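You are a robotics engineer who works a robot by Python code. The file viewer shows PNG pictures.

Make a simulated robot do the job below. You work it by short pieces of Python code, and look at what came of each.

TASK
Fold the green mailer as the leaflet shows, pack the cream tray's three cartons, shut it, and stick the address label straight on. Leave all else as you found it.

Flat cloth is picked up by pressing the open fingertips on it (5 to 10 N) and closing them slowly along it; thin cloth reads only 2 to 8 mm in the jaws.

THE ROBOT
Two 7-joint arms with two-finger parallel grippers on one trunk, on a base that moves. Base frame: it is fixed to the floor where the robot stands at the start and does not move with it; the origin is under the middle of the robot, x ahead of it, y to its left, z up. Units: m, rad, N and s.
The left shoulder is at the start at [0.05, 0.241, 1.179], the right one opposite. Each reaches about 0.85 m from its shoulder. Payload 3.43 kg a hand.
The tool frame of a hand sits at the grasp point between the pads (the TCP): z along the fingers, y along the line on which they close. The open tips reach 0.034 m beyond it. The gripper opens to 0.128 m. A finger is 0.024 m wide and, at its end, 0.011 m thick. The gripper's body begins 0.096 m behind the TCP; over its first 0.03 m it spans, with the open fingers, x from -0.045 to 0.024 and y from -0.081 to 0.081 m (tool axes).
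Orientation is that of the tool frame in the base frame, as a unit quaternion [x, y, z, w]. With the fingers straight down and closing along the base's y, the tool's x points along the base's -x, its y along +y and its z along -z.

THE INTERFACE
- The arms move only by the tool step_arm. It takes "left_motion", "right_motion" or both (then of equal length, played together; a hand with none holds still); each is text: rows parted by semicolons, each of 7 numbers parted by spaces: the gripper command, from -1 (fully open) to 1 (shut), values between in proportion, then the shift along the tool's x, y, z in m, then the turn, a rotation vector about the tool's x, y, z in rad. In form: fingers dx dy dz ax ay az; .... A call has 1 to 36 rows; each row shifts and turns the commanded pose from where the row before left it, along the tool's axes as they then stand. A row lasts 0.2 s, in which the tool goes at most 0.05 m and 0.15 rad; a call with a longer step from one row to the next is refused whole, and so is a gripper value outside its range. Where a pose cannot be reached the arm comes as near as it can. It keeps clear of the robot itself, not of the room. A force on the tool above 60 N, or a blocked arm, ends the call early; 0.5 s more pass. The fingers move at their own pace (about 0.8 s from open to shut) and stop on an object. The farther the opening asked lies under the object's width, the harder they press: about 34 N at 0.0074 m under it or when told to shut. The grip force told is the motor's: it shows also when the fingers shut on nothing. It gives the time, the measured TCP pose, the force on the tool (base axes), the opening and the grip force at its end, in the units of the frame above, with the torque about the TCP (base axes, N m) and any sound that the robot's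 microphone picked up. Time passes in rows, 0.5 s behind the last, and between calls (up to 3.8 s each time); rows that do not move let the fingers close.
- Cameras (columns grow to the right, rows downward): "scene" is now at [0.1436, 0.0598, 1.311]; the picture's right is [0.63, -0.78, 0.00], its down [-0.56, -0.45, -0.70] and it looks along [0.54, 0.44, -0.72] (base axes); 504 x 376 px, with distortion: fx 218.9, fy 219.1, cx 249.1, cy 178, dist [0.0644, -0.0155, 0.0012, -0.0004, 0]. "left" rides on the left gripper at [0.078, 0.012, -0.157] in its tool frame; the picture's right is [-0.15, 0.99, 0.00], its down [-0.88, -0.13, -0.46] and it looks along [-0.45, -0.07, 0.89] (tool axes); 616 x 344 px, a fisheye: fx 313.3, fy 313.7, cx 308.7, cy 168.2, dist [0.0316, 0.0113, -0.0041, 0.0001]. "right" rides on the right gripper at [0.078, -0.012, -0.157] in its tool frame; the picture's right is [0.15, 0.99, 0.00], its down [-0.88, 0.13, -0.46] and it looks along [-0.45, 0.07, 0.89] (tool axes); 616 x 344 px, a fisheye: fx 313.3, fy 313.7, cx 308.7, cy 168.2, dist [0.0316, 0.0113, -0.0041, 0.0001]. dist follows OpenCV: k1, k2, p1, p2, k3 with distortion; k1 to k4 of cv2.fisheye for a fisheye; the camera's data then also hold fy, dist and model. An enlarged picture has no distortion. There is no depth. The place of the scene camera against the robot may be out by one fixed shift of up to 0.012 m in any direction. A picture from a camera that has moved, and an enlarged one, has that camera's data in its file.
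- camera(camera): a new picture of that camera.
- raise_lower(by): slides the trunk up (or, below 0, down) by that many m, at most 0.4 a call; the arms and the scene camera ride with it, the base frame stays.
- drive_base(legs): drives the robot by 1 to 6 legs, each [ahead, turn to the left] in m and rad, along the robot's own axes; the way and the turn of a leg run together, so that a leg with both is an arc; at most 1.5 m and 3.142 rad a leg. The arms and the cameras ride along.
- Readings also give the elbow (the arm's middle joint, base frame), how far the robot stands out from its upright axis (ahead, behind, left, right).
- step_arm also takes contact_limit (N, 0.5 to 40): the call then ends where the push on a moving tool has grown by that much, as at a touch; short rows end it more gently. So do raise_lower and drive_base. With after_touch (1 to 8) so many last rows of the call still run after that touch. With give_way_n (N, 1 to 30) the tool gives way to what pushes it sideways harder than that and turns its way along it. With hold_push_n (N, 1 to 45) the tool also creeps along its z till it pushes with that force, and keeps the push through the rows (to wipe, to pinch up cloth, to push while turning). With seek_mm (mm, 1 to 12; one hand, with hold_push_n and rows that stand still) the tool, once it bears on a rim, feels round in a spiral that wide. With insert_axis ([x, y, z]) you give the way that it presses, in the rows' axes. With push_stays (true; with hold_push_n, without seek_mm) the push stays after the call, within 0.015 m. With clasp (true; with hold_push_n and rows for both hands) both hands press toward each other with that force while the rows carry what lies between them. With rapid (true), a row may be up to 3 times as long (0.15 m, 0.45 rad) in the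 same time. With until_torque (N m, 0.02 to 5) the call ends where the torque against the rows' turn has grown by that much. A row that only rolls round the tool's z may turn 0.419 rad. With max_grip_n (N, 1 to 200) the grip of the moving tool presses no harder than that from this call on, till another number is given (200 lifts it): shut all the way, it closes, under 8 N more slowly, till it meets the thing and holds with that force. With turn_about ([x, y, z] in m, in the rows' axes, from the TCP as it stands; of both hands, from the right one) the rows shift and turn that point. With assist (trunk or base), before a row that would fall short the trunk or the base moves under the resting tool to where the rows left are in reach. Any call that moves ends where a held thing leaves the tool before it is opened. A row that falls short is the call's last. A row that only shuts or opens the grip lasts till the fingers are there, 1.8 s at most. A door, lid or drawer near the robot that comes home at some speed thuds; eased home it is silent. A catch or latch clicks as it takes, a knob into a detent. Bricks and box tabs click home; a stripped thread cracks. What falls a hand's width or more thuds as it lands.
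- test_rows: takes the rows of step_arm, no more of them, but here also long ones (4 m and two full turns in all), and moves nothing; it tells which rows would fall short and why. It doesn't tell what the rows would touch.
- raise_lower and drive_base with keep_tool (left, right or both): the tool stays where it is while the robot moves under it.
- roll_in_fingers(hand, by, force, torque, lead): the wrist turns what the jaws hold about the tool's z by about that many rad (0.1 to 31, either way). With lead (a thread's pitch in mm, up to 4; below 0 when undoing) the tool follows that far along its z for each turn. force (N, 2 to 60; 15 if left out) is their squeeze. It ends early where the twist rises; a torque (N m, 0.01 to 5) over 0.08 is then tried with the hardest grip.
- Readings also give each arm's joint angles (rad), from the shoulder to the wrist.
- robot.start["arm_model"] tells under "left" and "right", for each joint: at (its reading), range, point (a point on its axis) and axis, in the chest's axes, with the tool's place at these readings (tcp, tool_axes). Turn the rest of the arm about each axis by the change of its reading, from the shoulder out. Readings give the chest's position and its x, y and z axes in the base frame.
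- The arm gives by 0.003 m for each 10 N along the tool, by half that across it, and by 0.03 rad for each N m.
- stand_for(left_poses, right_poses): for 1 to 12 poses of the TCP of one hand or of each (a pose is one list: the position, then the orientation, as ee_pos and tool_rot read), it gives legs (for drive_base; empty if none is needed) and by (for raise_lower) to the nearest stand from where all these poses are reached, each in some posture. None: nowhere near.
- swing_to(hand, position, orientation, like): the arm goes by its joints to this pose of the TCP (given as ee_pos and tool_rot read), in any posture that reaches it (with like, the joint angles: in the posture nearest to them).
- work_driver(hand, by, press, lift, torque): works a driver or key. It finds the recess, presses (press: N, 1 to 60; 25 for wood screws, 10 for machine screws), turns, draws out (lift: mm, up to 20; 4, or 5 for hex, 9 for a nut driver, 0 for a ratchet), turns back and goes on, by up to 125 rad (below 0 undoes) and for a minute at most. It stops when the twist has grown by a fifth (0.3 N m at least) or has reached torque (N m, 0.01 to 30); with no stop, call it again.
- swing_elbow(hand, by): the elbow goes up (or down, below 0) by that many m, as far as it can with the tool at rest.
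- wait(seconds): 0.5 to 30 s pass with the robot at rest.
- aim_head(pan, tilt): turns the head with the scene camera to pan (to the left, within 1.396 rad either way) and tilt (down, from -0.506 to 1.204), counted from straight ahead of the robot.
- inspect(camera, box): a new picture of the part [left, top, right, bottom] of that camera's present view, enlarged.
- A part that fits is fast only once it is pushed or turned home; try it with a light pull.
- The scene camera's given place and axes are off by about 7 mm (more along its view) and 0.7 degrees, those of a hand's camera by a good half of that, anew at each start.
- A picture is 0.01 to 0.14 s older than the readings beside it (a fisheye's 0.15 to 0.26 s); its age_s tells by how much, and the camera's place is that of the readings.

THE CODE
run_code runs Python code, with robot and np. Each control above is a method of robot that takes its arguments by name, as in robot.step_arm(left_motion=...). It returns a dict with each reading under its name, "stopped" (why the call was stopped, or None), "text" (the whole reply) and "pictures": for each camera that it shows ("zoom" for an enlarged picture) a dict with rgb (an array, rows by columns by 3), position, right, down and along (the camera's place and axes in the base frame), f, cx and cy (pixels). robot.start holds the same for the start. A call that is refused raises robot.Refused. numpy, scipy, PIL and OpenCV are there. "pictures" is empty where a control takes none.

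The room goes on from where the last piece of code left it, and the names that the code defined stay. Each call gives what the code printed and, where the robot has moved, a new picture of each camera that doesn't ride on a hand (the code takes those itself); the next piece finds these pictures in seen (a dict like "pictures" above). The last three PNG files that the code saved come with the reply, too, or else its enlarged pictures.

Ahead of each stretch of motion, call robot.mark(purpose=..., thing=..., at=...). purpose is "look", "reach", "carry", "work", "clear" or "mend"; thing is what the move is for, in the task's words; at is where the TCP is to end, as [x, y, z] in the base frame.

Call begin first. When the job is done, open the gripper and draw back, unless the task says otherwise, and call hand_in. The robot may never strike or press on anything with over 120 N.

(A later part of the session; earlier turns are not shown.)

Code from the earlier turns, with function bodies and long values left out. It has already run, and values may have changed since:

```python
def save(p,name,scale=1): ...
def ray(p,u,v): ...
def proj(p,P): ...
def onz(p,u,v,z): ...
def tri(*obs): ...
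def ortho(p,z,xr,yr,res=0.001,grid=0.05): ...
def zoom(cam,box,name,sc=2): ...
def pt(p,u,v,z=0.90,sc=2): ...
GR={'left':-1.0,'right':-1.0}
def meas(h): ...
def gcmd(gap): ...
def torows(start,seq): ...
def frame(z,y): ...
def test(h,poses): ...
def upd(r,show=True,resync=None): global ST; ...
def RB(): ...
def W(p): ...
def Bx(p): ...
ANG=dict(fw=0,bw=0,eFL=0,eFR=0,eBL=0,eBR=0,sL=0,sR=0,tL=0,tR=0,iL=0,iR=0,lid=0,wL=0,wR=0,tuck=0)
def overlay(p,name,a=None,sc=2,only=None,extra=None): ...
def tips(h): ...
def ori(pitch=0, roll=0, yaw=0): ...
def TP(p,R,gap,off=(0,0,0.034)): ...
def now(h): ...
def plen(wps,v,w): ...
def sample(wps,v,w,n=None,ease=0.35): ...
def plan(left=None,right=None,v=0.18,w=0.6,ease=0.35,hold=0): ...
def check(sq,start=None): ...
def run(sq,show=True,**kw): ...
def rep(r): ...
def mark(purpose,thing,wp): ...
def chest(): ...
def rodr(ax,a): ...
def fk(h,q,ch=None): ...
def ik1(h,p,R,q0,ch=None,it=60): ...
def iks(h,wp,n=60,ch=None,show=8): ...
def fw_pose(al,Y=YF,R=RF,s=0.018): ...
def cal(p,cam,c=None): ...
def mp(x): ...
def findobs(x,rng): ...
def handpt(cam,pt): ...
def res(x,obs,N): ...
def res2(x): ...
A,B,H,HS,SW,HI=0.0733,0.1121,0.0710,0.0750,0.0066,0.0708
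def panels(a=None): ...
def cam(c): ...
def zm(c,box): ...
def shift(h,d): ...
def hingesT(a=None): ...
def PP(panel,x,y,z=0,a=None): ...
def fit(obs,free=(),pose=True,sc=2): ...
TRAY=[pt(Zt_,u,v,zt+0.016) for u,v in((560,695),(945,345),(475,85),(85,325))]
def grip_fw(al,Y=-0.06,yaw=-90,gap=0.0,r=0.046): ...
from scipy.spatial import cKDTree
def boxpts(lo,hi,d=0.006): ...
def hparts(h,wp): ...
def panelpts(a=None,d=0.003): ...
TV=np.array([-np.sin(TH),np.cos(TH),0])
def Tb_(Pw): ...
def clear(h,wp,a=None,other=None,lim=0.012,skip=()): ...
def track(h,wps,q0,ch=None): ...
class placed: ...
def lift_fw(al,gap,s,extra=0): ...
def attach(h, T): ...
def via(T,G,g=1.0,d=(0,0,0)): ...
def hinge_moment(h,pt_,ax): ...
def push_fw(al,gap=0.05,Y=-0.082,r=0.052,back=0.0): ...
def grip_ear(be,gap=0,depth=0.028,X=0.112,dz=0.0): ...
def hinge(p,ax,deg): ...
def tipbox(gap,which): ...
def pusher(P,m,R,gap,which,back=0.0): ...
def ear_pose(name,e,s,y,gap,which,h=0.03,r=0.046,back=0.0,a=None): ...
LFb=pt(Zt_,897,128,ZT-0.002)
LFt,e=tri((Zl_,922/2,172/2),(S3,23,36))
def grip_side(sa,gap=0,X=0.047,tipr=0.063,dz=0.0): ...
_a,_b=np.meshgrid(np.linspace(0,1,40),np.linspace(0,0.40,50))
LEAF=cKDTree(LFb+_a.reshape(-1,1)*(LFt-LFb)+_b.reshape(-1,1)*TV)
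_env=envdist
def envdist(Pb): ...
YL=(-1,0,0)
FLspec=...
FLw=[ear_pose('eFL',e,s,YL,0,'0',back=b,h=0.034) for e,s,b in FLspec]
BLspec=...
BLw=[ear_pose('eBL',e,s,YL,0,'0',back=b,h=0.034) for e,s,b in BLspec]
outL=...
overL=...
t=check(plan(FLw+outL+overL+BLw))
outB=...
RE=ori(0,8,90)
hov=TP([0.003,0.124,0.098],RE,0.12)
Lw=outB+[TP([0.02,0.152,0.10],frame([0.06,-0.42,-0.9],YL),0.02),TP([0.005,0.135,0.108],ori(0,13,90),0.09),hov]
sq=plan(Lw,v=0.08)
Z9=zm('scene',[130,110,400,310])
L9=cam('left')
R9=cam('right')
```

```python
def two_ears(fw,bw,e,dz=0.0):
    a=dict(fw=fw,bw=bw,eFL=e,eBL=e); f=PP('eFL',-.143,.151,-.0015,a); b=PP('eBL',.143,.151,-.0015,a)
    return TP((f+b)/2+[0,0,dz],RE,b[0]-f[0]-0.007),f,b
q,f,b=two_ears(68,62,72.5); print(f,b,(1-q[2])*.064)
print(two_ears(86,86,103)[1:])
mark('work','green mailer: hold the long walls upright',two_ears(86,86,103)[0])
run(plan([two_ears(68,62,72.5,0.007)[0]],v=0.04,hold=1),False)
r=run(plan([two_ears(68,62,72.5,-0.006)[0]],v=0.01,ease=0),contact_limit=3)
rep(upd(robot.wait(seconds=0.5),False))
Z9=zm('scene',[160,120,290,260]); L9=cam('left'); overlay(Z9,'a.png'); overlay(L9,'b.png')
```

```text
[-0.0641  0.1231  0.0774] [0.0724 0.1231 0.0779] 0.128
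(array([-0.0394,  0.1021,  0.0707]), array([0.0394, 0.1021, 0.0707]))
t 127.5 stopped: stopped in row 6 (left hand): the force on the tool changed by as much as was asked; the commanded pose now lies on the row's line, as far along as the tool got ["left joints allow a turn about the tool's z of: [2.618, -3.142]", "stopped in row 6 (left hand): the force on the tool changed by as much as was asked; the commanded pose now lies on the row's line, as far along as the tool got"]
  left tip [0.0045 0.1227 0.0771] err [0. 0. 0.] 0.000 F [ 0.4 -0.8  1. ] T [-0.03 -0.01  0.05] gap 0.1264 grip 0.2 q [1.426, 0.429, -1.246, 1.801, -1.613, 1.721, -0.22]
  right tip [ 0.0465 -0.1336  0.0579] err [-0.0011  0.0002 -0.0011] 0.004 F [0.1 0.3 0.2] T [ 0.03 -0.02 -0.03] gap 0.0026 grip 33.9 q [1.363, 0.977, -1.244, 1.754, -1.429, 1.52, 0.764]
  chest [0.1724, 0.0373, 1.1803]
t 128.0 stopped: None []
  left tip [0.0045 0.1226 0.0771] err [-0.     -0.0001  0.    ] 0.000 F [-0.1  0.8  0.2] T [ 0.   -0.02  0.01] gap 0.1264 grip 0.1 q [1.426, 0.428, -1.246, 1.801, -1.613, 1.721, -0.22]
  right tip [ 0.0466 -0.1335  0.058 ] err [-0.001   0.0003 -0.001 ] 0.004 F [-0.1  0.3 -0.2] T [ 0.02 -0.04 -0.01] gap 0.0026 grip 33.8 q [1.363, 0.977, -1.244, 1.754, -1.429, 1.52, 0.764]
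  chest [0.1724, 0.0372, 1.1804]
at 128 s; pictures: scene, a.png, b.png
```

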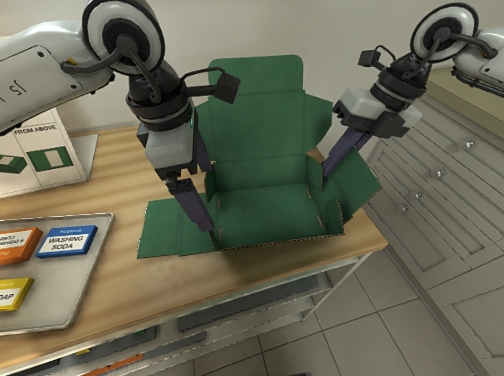

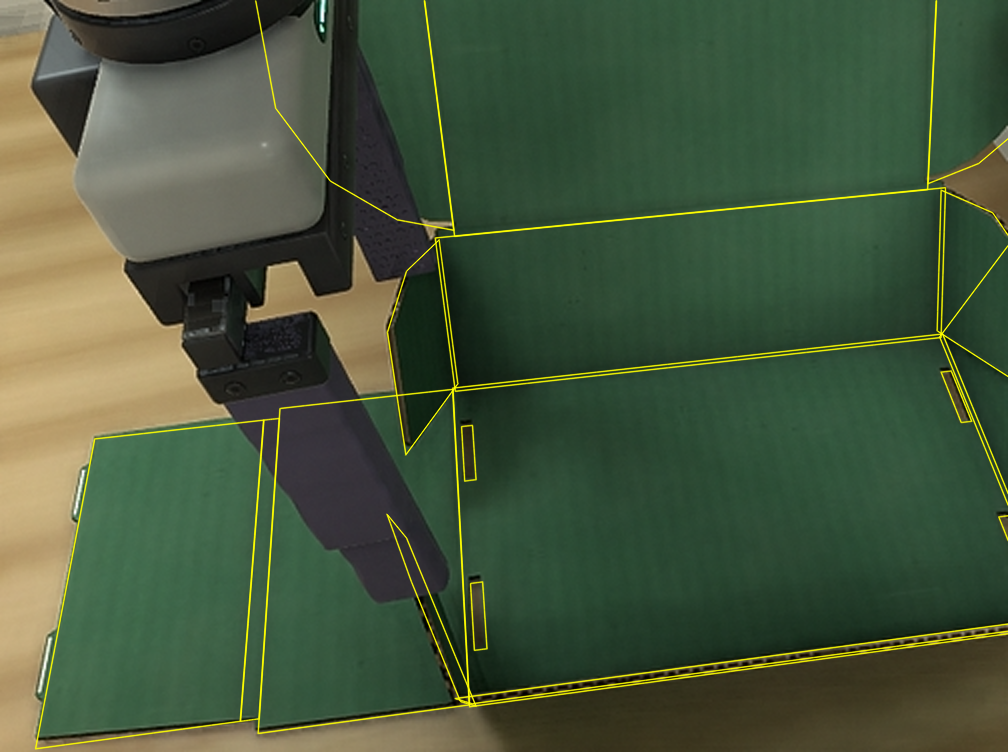

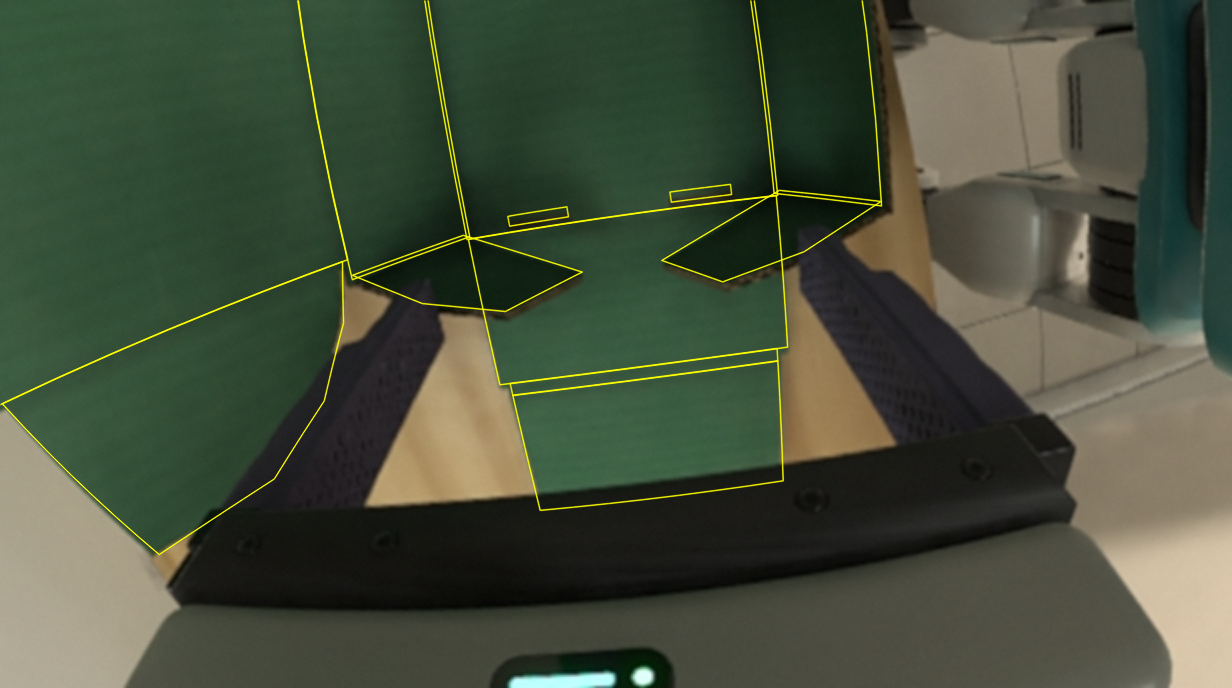

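```python
N=14; rows=[]
q0=two_ears(68,62,72.5,-0.002)[0]; rows+=[(q0[0],q0[1],gcmd(0.1264))]
q0=two_ears(68,62,72.5,-0.0035)[0]; rows+=[(q0[0],q0[1],gcmd(0.1264))]
for i in range(1,N+2):
    f=min(1,i/N); fa=max(0,(i-1)/N)
    q=two_ears(68+17*fa,62+23*fa,72.5+30*fa,-0.0035)[0]
    rows.append((q[0],q[1],gcmd(0.1264-(0.1264-0.074)*f)))
rows+=[rows[-1]]*3
run({'left':rows})
ANG.update(fw=85,bw=85,eFL=102,eBL=102,eFR=86,eBR=88,lid=2)
Z9=zm('scene',[130,110,400,310]); L9=cam('left'); R9=cam('right'); overlay(Z9,'a.png'); overlay(L9,'b.png');  overlay(R9,'c.png')
```

```text
t 132.1 stopped: None ["left joints allow a turn about the tool's z of: [2.793, -3.142]"]
  left tip [-0.0001  0.1018  0.0733] err [-0.0001 -0.0006  0.0055] 0.002 F [ 2.4  1.3 10.3] T [0.04 0.17 0.02] gap 0.0731 grip 0.1 q [1.422, 0.374, -1.26, 1.777, -1.628, 1.709, -0.194]
  right tip [ 0.0465 -0.1335  0.058 ] err [-0.0011  0.0003 -0.001 ] 0.005 F [ 0.  -0.6 -0.5] T [ 0.06 -0.05  0.03] gap 0.0026 grip 34.1 q [1.363, 0.977, -1.244, 1.756, -1.431, 1.518, 0.764]
  chest [0.1721, 0.0372, 1.1804]
at 132 s; pictures: scene, a.png, b.png, c.png
```

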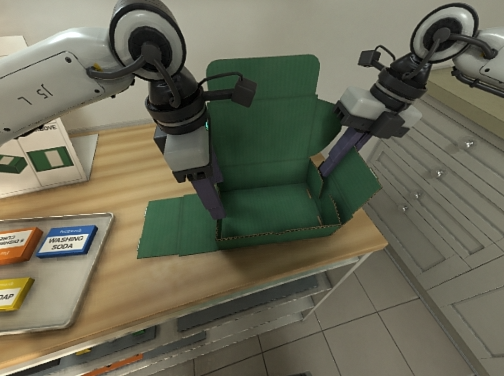

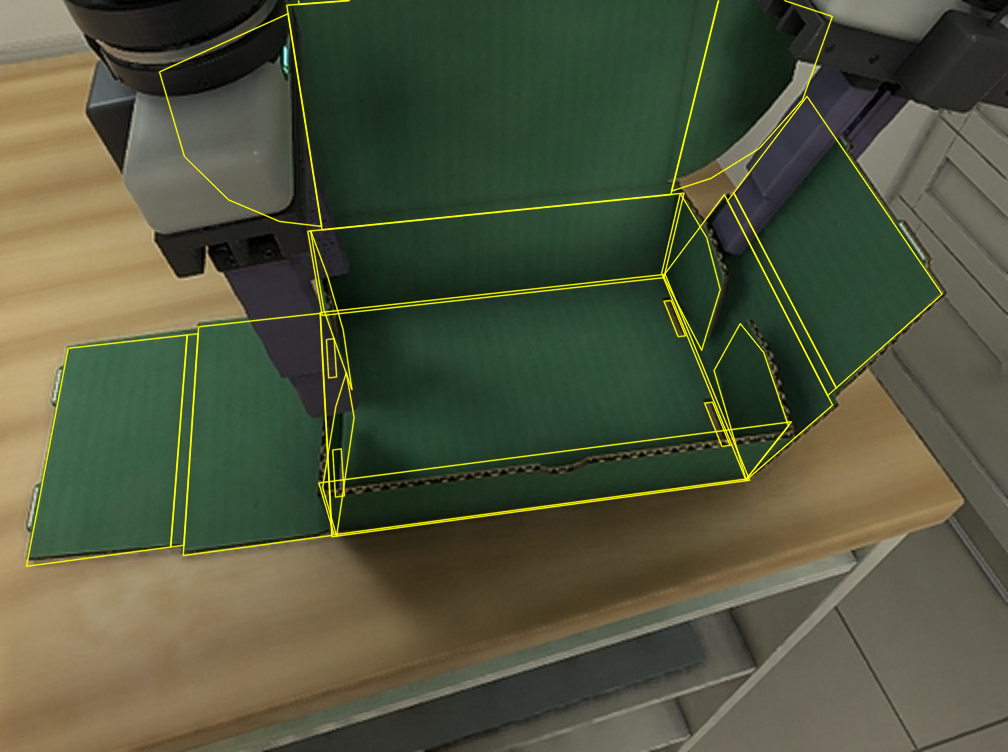

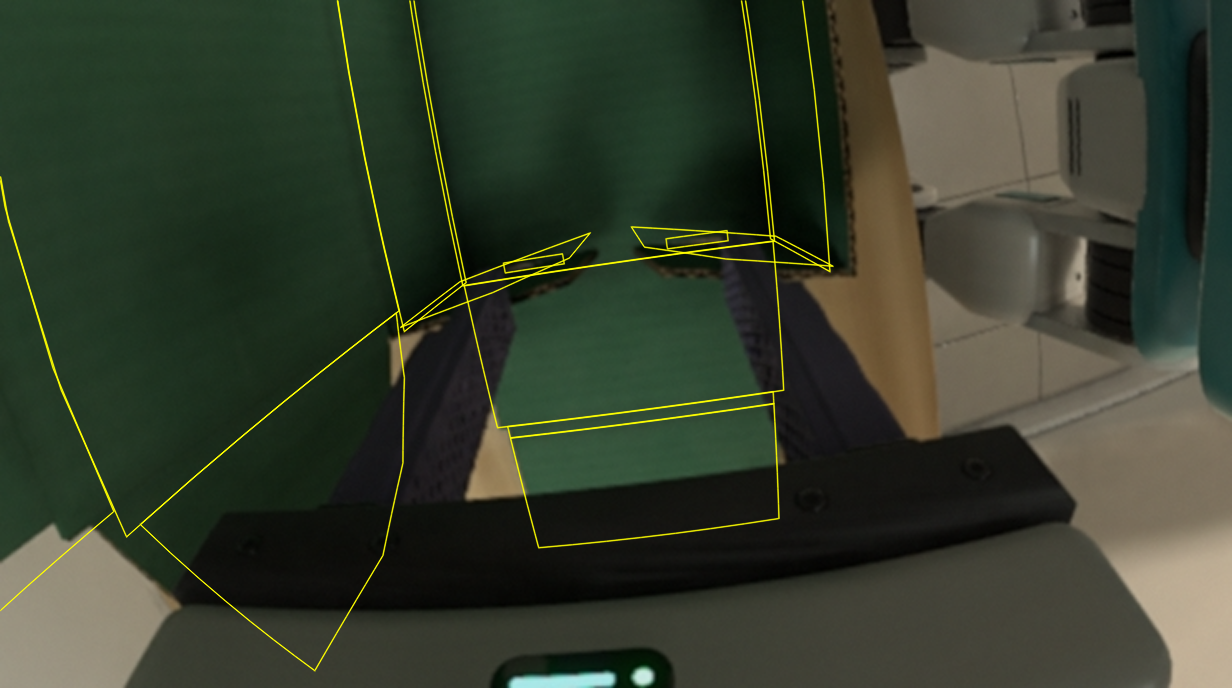

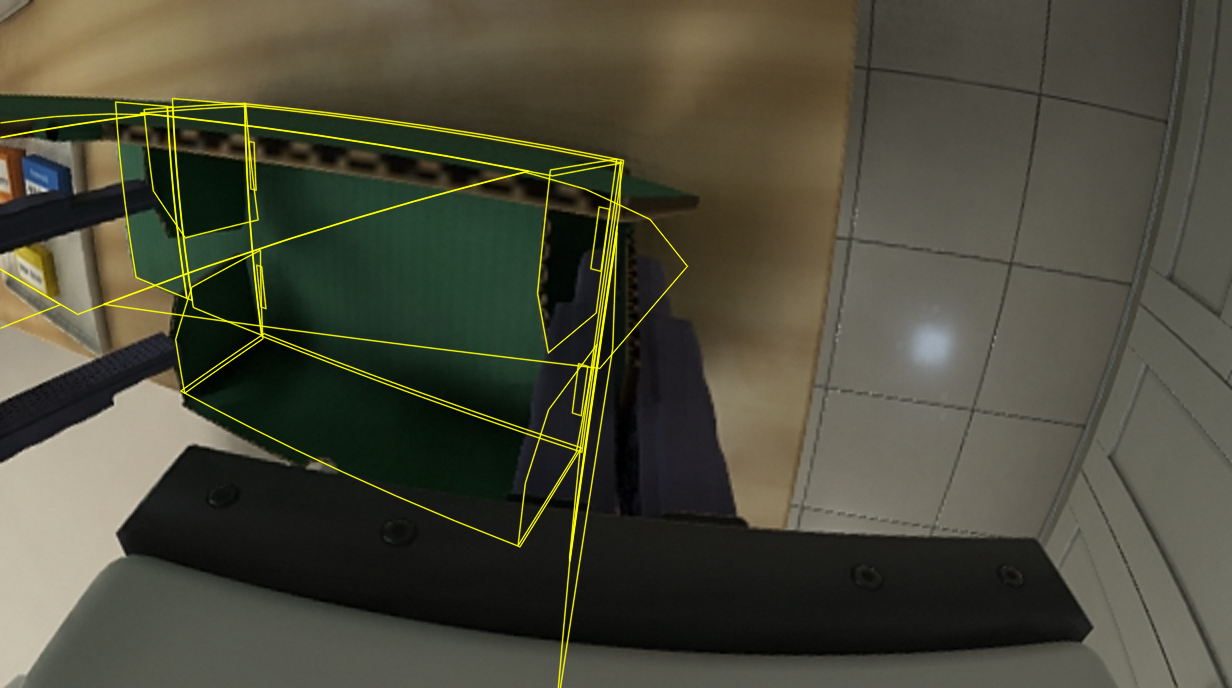

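```python
ANG.update(lid=-5,eFL=97,eBL=97)
fit([(Z9,'fw',((-A-H,-.11),(-A-H,.11)),(450,479)),(Z9,'fw',((-A-H,-.11),(-A-H,.11)),(680,450)),(L9,'fw',((-A-H,-.11),(-A-H,.11)),(843,200)),(L9,'fw',((-A-H,-.11),(-A-H,.11)),(832,40)),
     (Z9,'bw',(A+H,-.110),(683,191)),(L9,'bw',(A+H,.110),(392,336)),(L9,'lid',(.2842,.103),(66,539)),(R9,'tuck',((.353,-.08),(.353,.08)),(350,155)),
     (L9,'eFL',(-.128,.1775),(658,272)),(L9,'eBL',(.128,.1775),(572,283)),(Z9,'eFR',(-.128,-.1775),(750,321))],['fw','bw','lid','eFL','eBL','eFR'],pose=False)
zoom('scene',[285,135,385,245],'a.png'); zoom('left',[170,80,440,200],'b.png'); overlay(Z9,'c.png')
```

```text
box [0.5981 0.0805 0.8828] 17.21 {'fw': 79.5, 'bw': 83.1, 'lid': -7.3, 'eFL': 94.3, 'eBL': 94.1, 'eFR': 84.5} res [ 0.6  0.   0.3  2.9  1.4  4.4 10.6  0.1  1.3  0.5  2.3]
at 132 s; pictures: a.png, b.png, c.png
```

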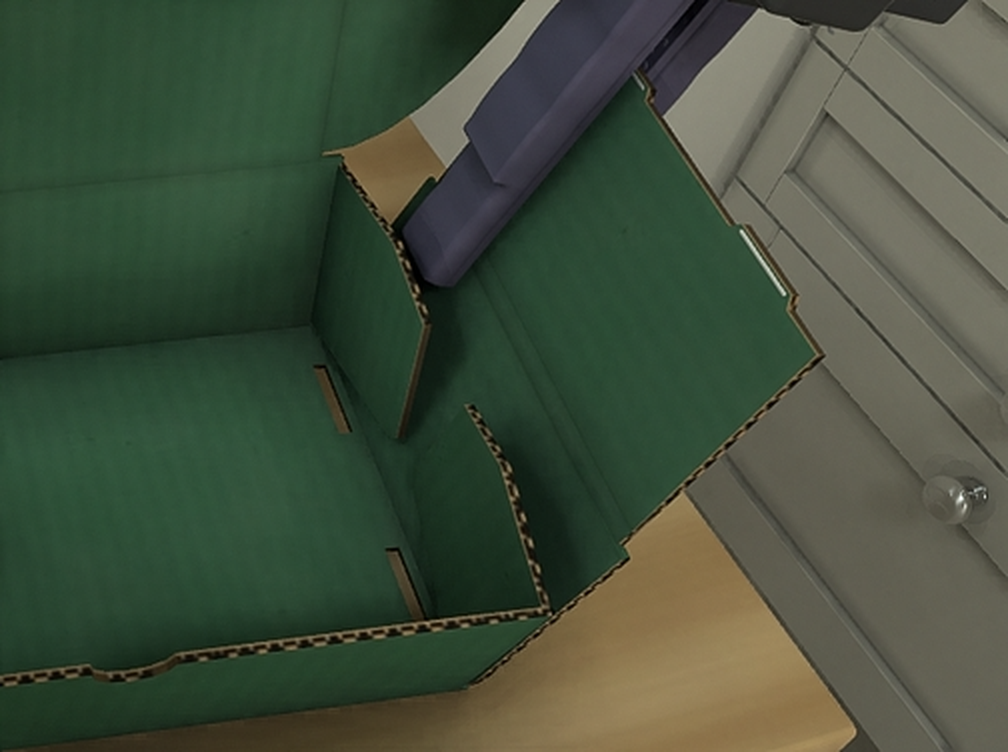

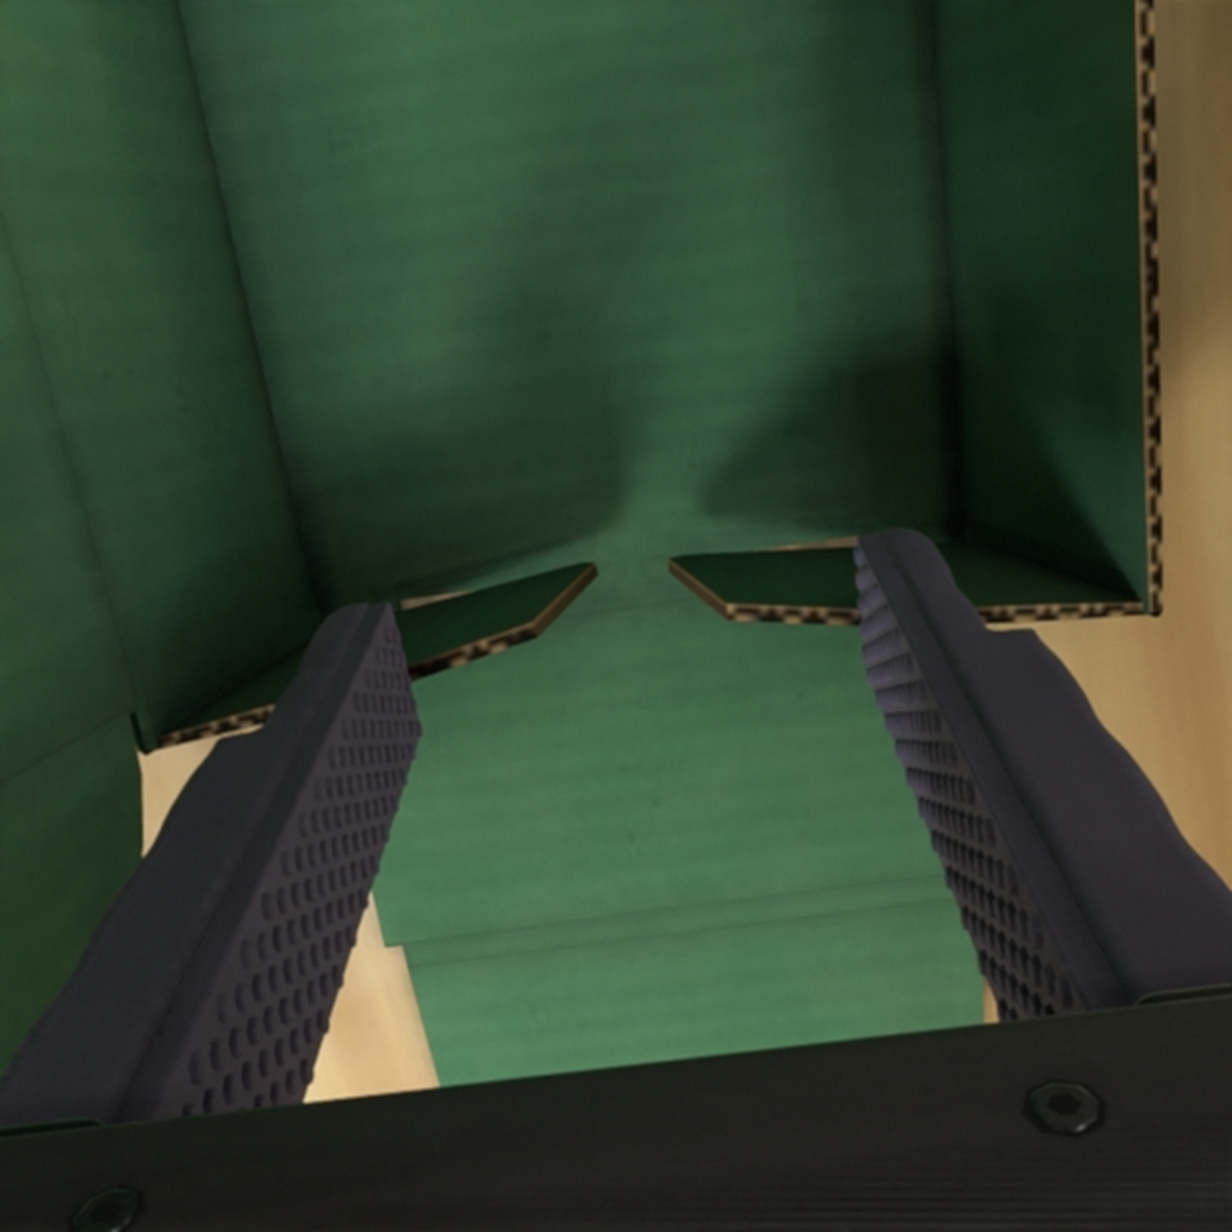

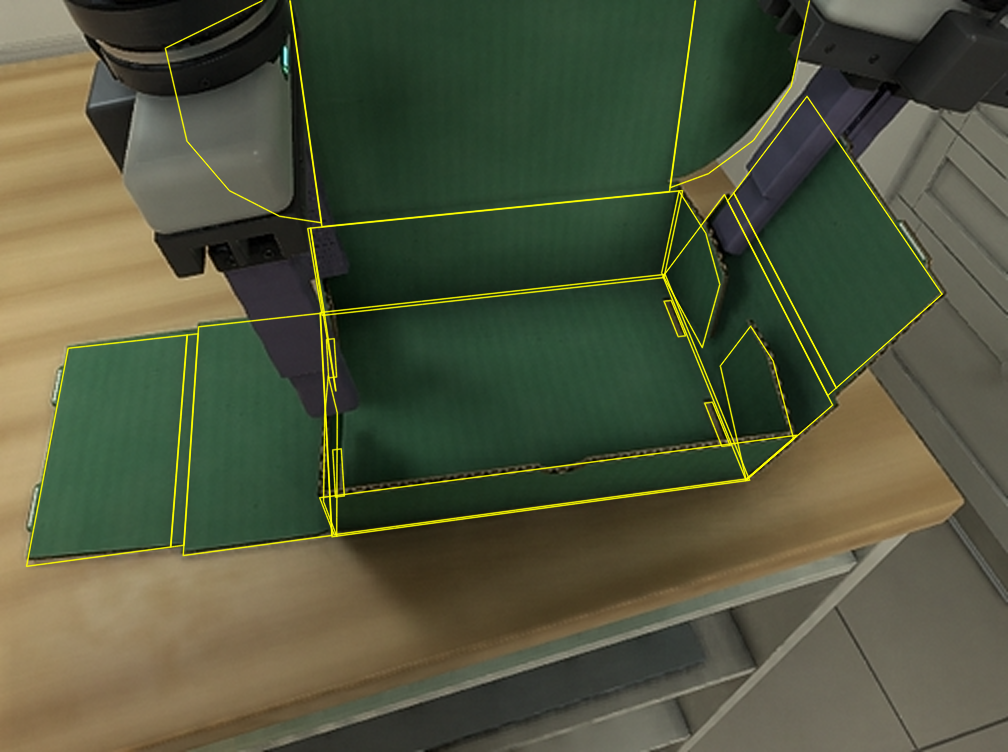

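```python
rows=[]
for i in range(1,6):
    f=min(1,i/4); fa=(i-1)/4; q=shift('left',np.array([0.002,-0.009,-0.002])*fa); rows.append((q[0],q[1],gcmd(0.074-0.014*f)))
run({'left':rows+[rows[-1]]*3})
ANG.update(fw=87,bw=87,eFL=106,eBL=106,lid=-9)
Z9=zm('scene',[130,110,400,310]); L9=cam('left'); overlay(Z9,'a.png'); overlay(L9,'b.png'); zoom('scene',[285,135,385,245],'c.png');
```

```text
t 133.9 stopped: None ["left joints allow a turn about the tool's z of: [2.793, -3.142]"]
  left tip [0.0016 0.0936 0.0701] err [-0.0005  0.0001  0.0043] 0.003 F [-0.8  1.7  6.2] T [ 0.04 -0.02 -0.04] gap 0.06 grip 0.1 q [1.421, 0.349, -1.271, 1.759, -1.641, 1.702, -0.187]
  right tip [ 0.0464 -0.1336  0.0581] err [-0.0012  0.0003 -0.0009] 0.005 F [ 0.8  0.6 -0.8] T [ 0.03 -0.04  0.02] gap 0.0026 grip 33.7 q [1.363, 0.977, -1.244, 1.756, -1.431, 1.52, 0.764]
  chest [0.172, 0.0372, 1.1804]
at 134 s; pictures: scene, a.png, b.png, c.png
```

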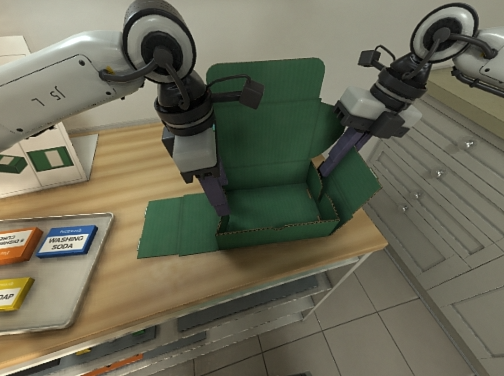

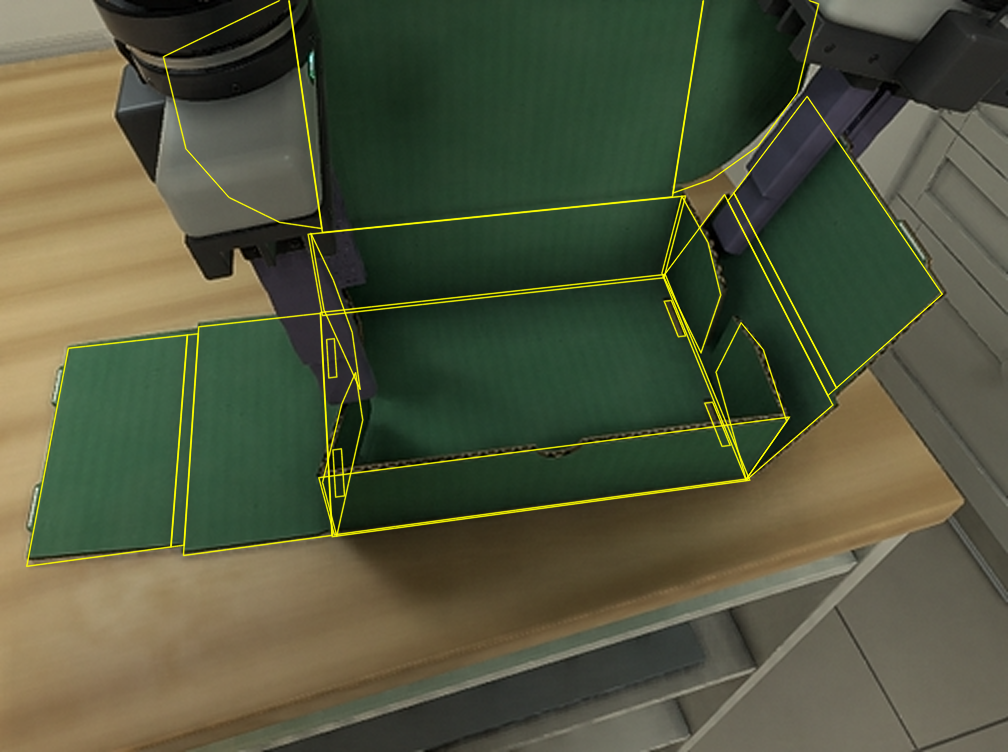

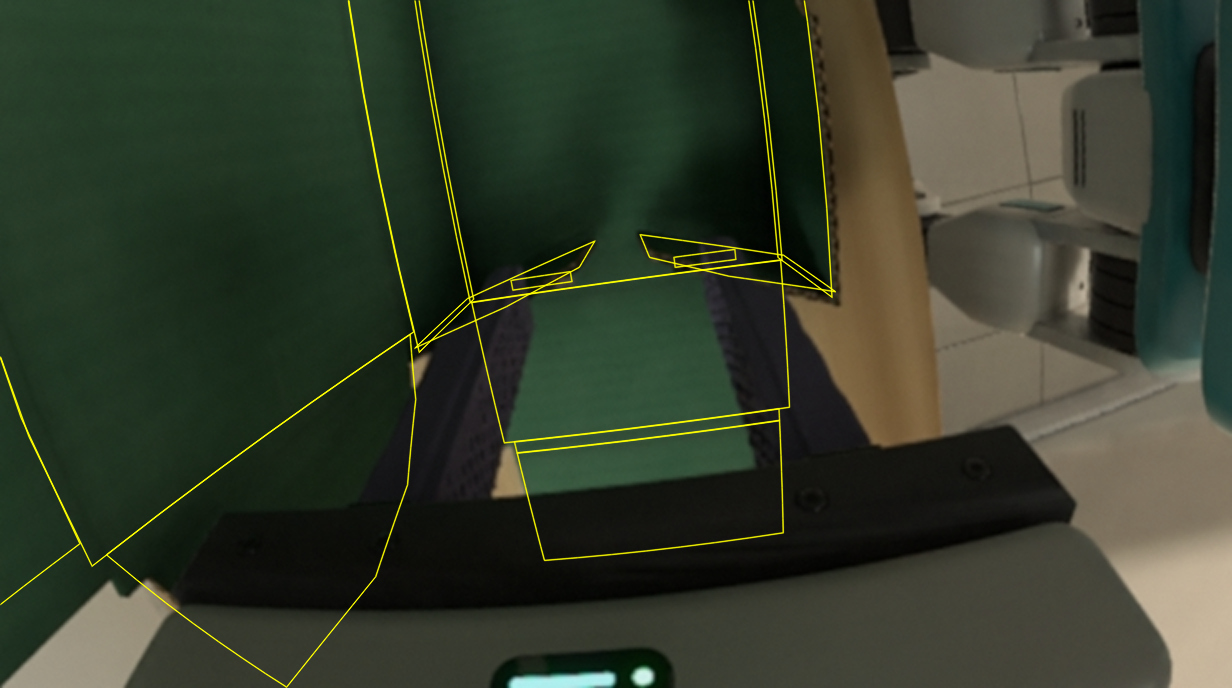

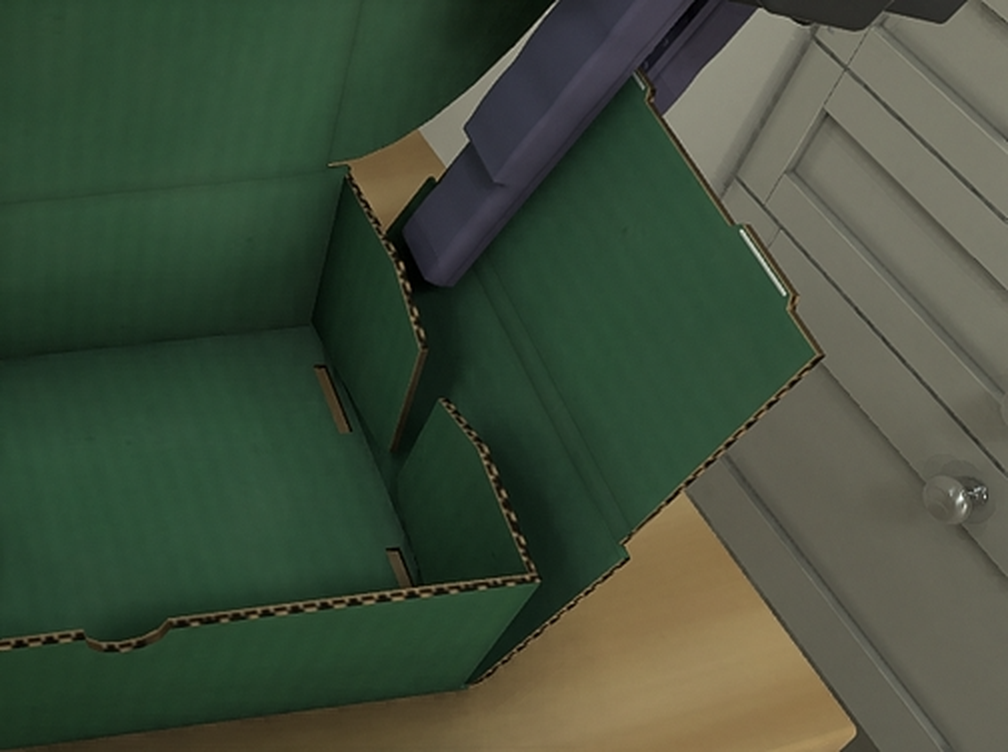

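```python
ANG.update(fw=88,bw=88,eFR=87,eBR=87,lid=-9)
_run=run
def run(sq,show=True,**kw):
    sq={h:list(q) for h,q in sq.items()}; dg=2*0.0033/0.128
    for h,q in sq.items():
        g=GR[h]; fin=q[-1][2]
        for i,x in enumerate(q):
            if abs(x[2]-g)>=dg and (abs(x[2]-fin)>=dg or x[2]==fin): g=x[2]
            elif abs(x[2]-fin)<1e-9 : g=fin
            q[i]=(x[0],x[1],g)
    return _run(sq,show,**kw)
def Rroll(n,lean,pitch,far=True):
    s=1 if n=='L' else -1
    return ori(pitch,s*lean,180 if far else 0)
def roll_pose(n,side,t,lean=None,gap=None,hO=None,back=0.0,rho=0.042,X=0.0,pitch=8,far=True):
    s=1 if n=='L' else -1; a={'s'+n:side,'t'+n:t/2,'i'+n:t/2}; T=hingesT(a)
    P=(T['i'+n]@[X,s*(B+HS+SW+rho),-0.003,1])[:3]; m=-T['i'+n][:3,2]
    wI='-' if (s<0)==far else '+'; sg=-1 if wI=='-' else 1
    if lean is not None: return pusher(P,m,Rroll(n,lean,pitch,far),gap,wI,back),a,lean,gap
    O=(T['s'+n]@[X,s*(B+hO),-0.003,1])[:3]; lean,gap=20,0.04
    for k in range(8):
        R=Rroll(n,lean,pitch,far); q=pusher(P,m,R,gap,wI,back); AI=Bx(q[0])+R.apply([0,sg*gap/2,0.034]); d=AI-O
        lean=np.degrees(np.arctan2(d[2],-s*d[1])); gap=np.hypot(d[1],d[2])
    return q,a,lean,gap
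spec=[dict(side=36,t=0,lean=58,gap=.035,back=.004),dict(side=50,t=10,lean=58,gap=.038),dict(side=64,t=24,lean=58,gap=.046),dict(side=76,t=43,lean=57,gap=.056),dict(side=84,t=66,hO=.058),dict(side=88,t=90,hO=.054),dict(side=89,t=112,hO=.048),dict(side=89.5,t=135,hO=.041),dict(side=90,t=152,hO=.036),dict(side=90,t=166,hO=.033)]
RW=[]
for k in spec:
    q,a,lean,gap=roll_pose('R',**k); RW.append(q); print(k['side'],k['t'],round(lean),round(gap,3),clear('right',q,a,other=now('left'),lim=0.008))
rel=[grip_side(70,0.012,X=0.047,tipr=0.068),grip_side(58,0.018,X=0.035,tipr=0.105),grip_side(44,0.02,X=0.02,tipr=0.15),grip_side(36,0.022,X=0.01,tipr=0.172)]
R58=Rroll('R',58,8); p0=RW[0]
rel+=[(p0[0]-p0[1].apply([0,0,0.046]),p0[1],gcmd(0.03))]
sq=plan(None,rel+[p0],v=0.1); print(check(plan(None,rel+RW)))
for q in sq['right'][-9:]: print(clear('right',q,dict(sR=36)),end='')
```

```text
36 0 58 0.035 ['f--iR 5']
50 10 58 0.038 ['f--iR 1']
64 24 58 0.046 ['f--iR 1']
76 43 57 0.056 ['f--iR 2']
84 66 53 0.056 ['f+-eFR 7', 'f+-eBR 6', 'f+-sR 2', 'f--iR 2']
88 90 35 0.053 ['f+-eFR 2', 'f+-eBR 1', 'f+-sR 2', 'f--iR 2']
89 112 24 0.048 ['f+-eFR 1', 'f+-eBR 1', 'f+-sR 2', 'f--iR 2']
89.5 135 16 0.039 ['f+-eFR 1', 'f+-eBR 1', 'f+-sR 2', 'f--iR 2']
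90 152 11 0.03 ['f+-eFR 0', 'f+-eBR 1', 'f+-sR 2', 'f--iR 2']
90 166 7 0.02 ['f+-eFR 1', 'f+-eBR 1', 'f+-sR 2', 'f+-tR 7', 'f--tR 7', 'f--iR 2']
every row is in reach
['f+-iR 5']['f+-iR 2'][][][][][]['f--iR 10']['f--iR 5']
at 134 s; pictures: scene
```

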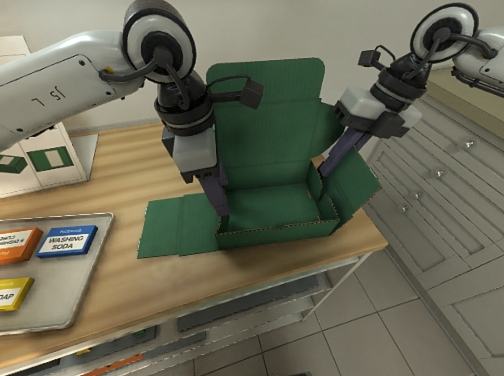

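```python
q=now('right'); mark('reach','green mailer: right side wall',p0)
sq=plan([shift('left',[0,0,-0.001])],rel,v=0.1); sq['left']=[sq['left'][-1]]*len(sq['left'])
sq={'left':sq['left'][:1]*2+sq['left'],'right':[(q[0],q[1],gcmd(0.012))]*2+[(a,b,min(g,gcmd(0.012))) for a,b,g in sq['right']]}
run(sq); ANG['sR']=36
Z9=zm('scene',[190,110,440,300]); R9=cam('right'); overlay(Z9,'a.png'); overlay(R9,'b.png')
```

```text
t 137.7 stopped: None ["left joints allow a turn about the tool's z of: [2.793, -3.142]", "right joints allow a turn about the tool's z of: [3.316, -2.618]"]
  left tip [0.0015 0.0931 0.0698] err [-0.0005 -0.0001  0.0049] 0.009 F [-0.7  0.2  7.4] T [ 0.01 -0.03  0.02] gap 0.0594 grip 0.0 q [1.419, 0.351, -1.269, 1.761, -1.642, 1.696, -0.188]
  right tip [-0.0009 -0.2683  0.065 ] err [-0.0004  0.0013 -0.0016] 0.007 F [ 0.6 -0.6 -0.3] T [-0.01  0.   -0.04] gap 0.0299 grip 0.1 q [0.915, 1.417, -1.094, 1.384, -0.602, 1.442, -0.309]
  chest [0.1719, 0.0372, 1.1804]
at 138 s; pictures: scene, a.png, b.png
```

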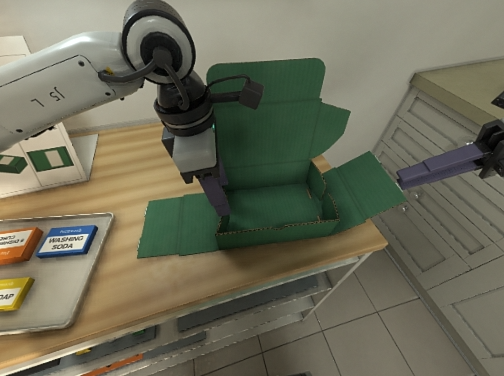

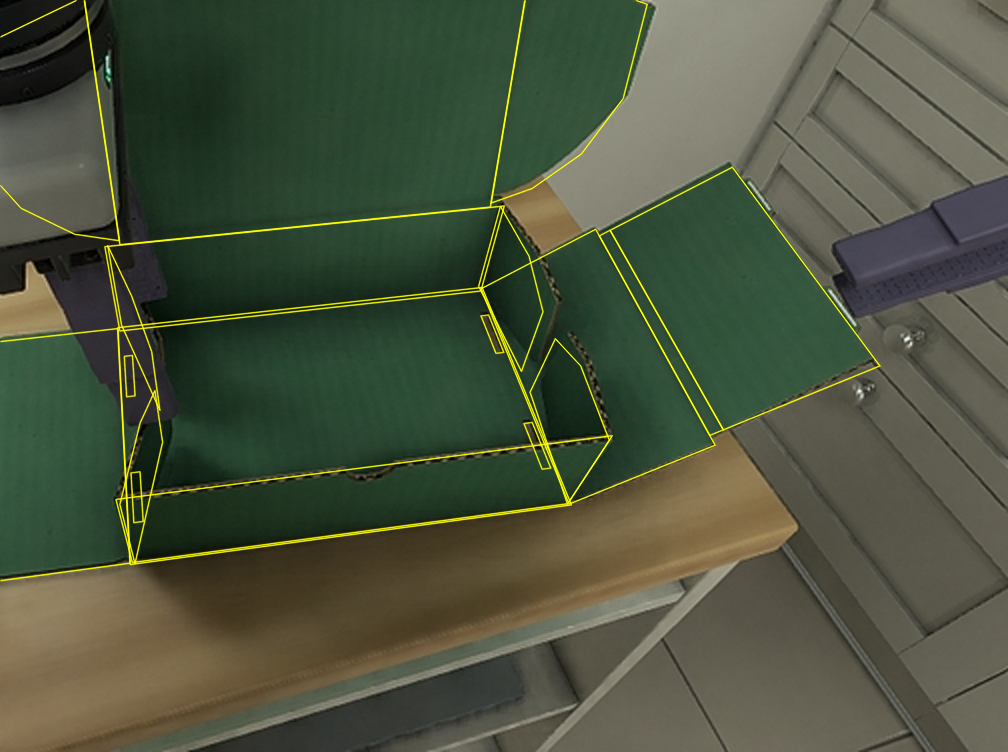

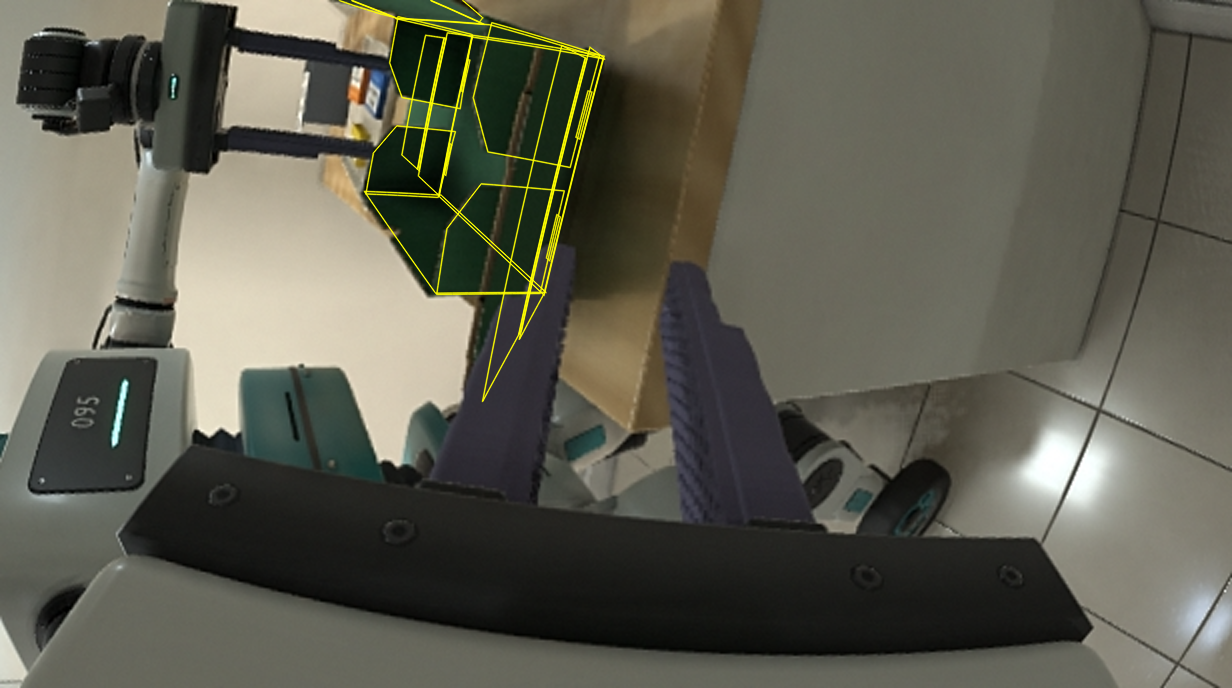

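```python
mark('work','green mailer: roll over the right side wall',RW[5])
run(plan(None,RW[:6],v=0.06,w=0.4,hold=2))
ANG.update(sR=88,tR=45,iR=45,eFR=89,eBR=89)
Z9=zm('scene',[190,110,440,300]); R9=cam('right'); L9=cam('left'); overlay(Z9,'a.png'); overlay(R9,'b.png'); overlay(L9,'c.png')
```

```text
t 142.6 stopped: None ["right joints allow a turn about the tool's z of: [2.269, -3.665]"]
  left tip [0.0016 0.0929 0.0699] err [-0.0005 -0.0003  0.005 ] 0.009 F [-0.4 -0.1  8.1] T [ 0.04 -0.05 -0.03] gap 0.0596 grip 0.1 q [1.422, 0.349, -1.267, 1.759, -1.639, 1.7, -0.188]
  right tip [ 0.0027 -0.0925  0.0691] err [0.0001 0.0012 0.0012] 0.008 F [ 1.1 -0.6  1.2] T [ 0.09  0.   -0.04] gap 0.0529 grip 0.2 q [1.227, 1.236, -1.206, 2.035, -1.278, 1.141, 0.656]
  chest [0.1706, 0.037, 1.1786]
at 143 s; pictures: scene, a.png, b.png, c.png
```

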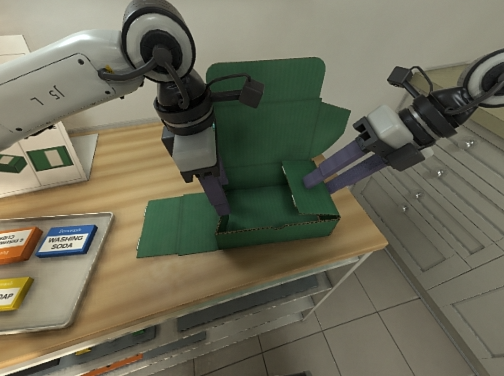

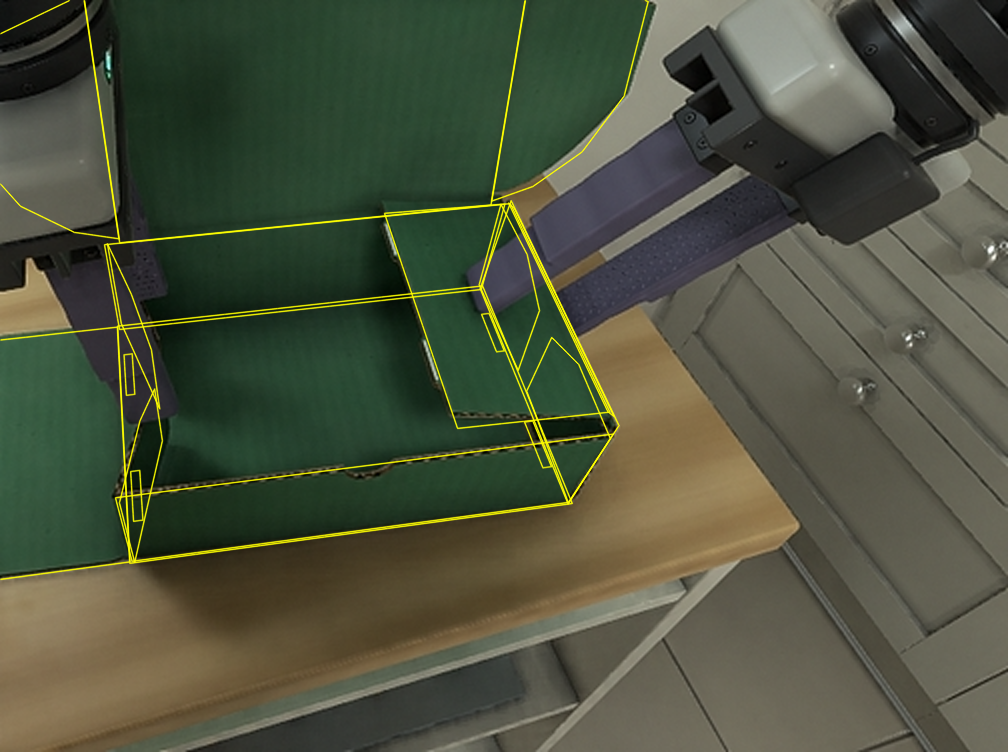

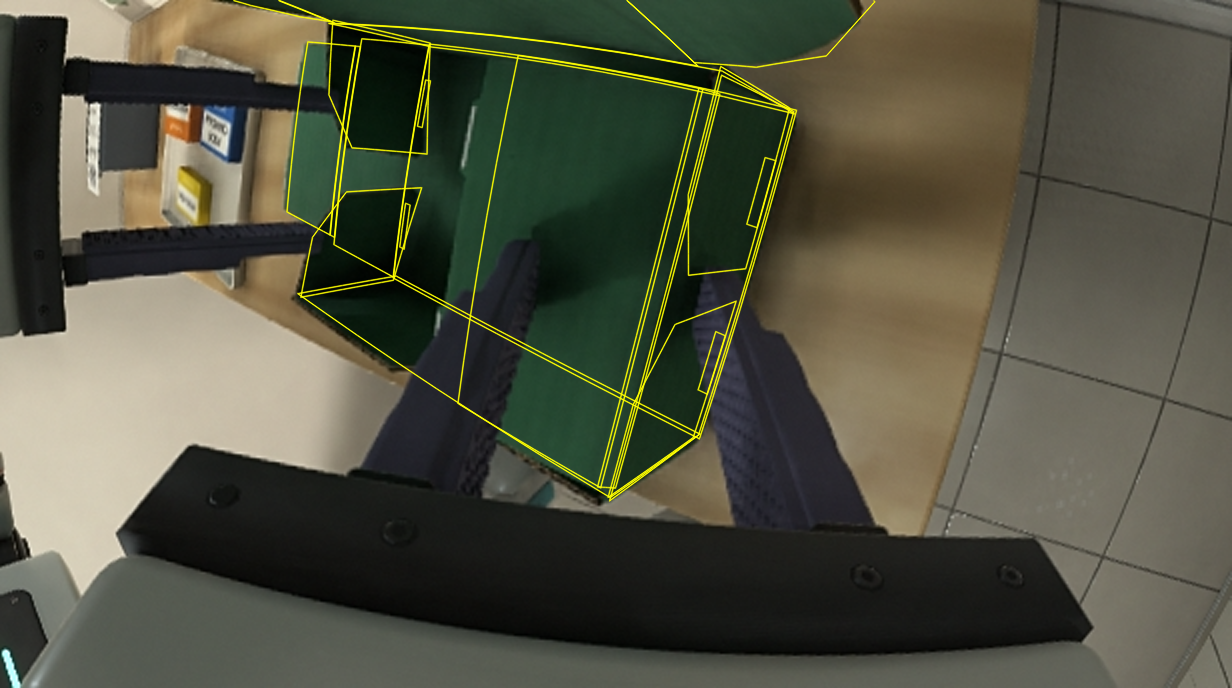

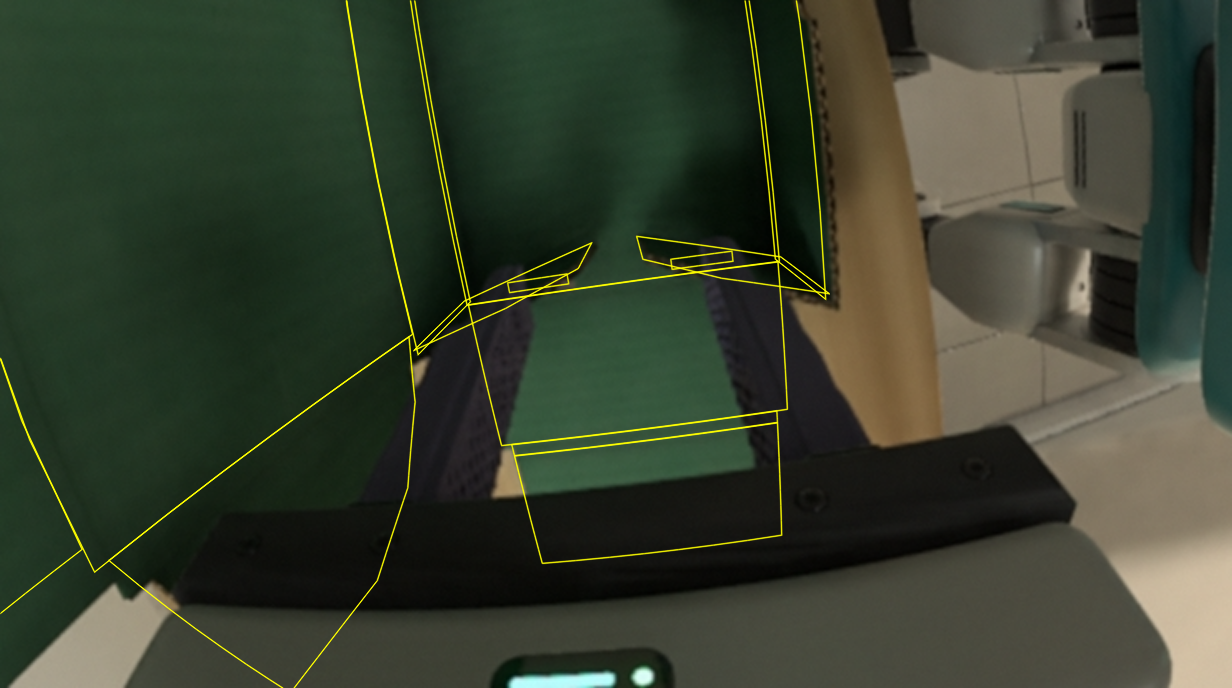

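```python
mark('work','green mailer: roll over the right side wall',RW[-1])
run(plan(None,RW[6:],v=0.03,w=0.25,hold=3))
ANG.update(sR=90,tR=83,iR=83,eFR=90,eBR=90)
Z9=zm('scene',[270,135,390,250]); R9=cam('right'); overlay(Z9,'a.png'); overlay(R9,'b.png'); save(Z9,'c.png',2)
```

```text
t 146.0 stopped: None ["right joints allow a turn about the tool's z of: [1.92, -4.014]"]
  left tip [0.0017 0.0932 0.0688] err [-0.0003  0.0001  0.0039] 0.010 F [-0.3 -0.2  6.7] T [0.01 0.05 0.01] gap 0.0594 grip 0.3 q [1.421, 0.347, -1.267, 1.758, -1.637, 1.7, -0.188]
  right tip [ 0.     -0.1026  0.0367] err [-0.0004  0.001   0.0039] 0.005 F [-0.1  1.6  7. ] T [ 0.08  0.04 -0.04] gap 0.0209 grip 4.3 q [1.386, 0.958, -1.34, 2.119, -1.696, 1.513, 1.134]
  chest [0.1702, 0.0372, 1.1786]
at 146 s; pictures: scene, a.png, b.png, c.png
```

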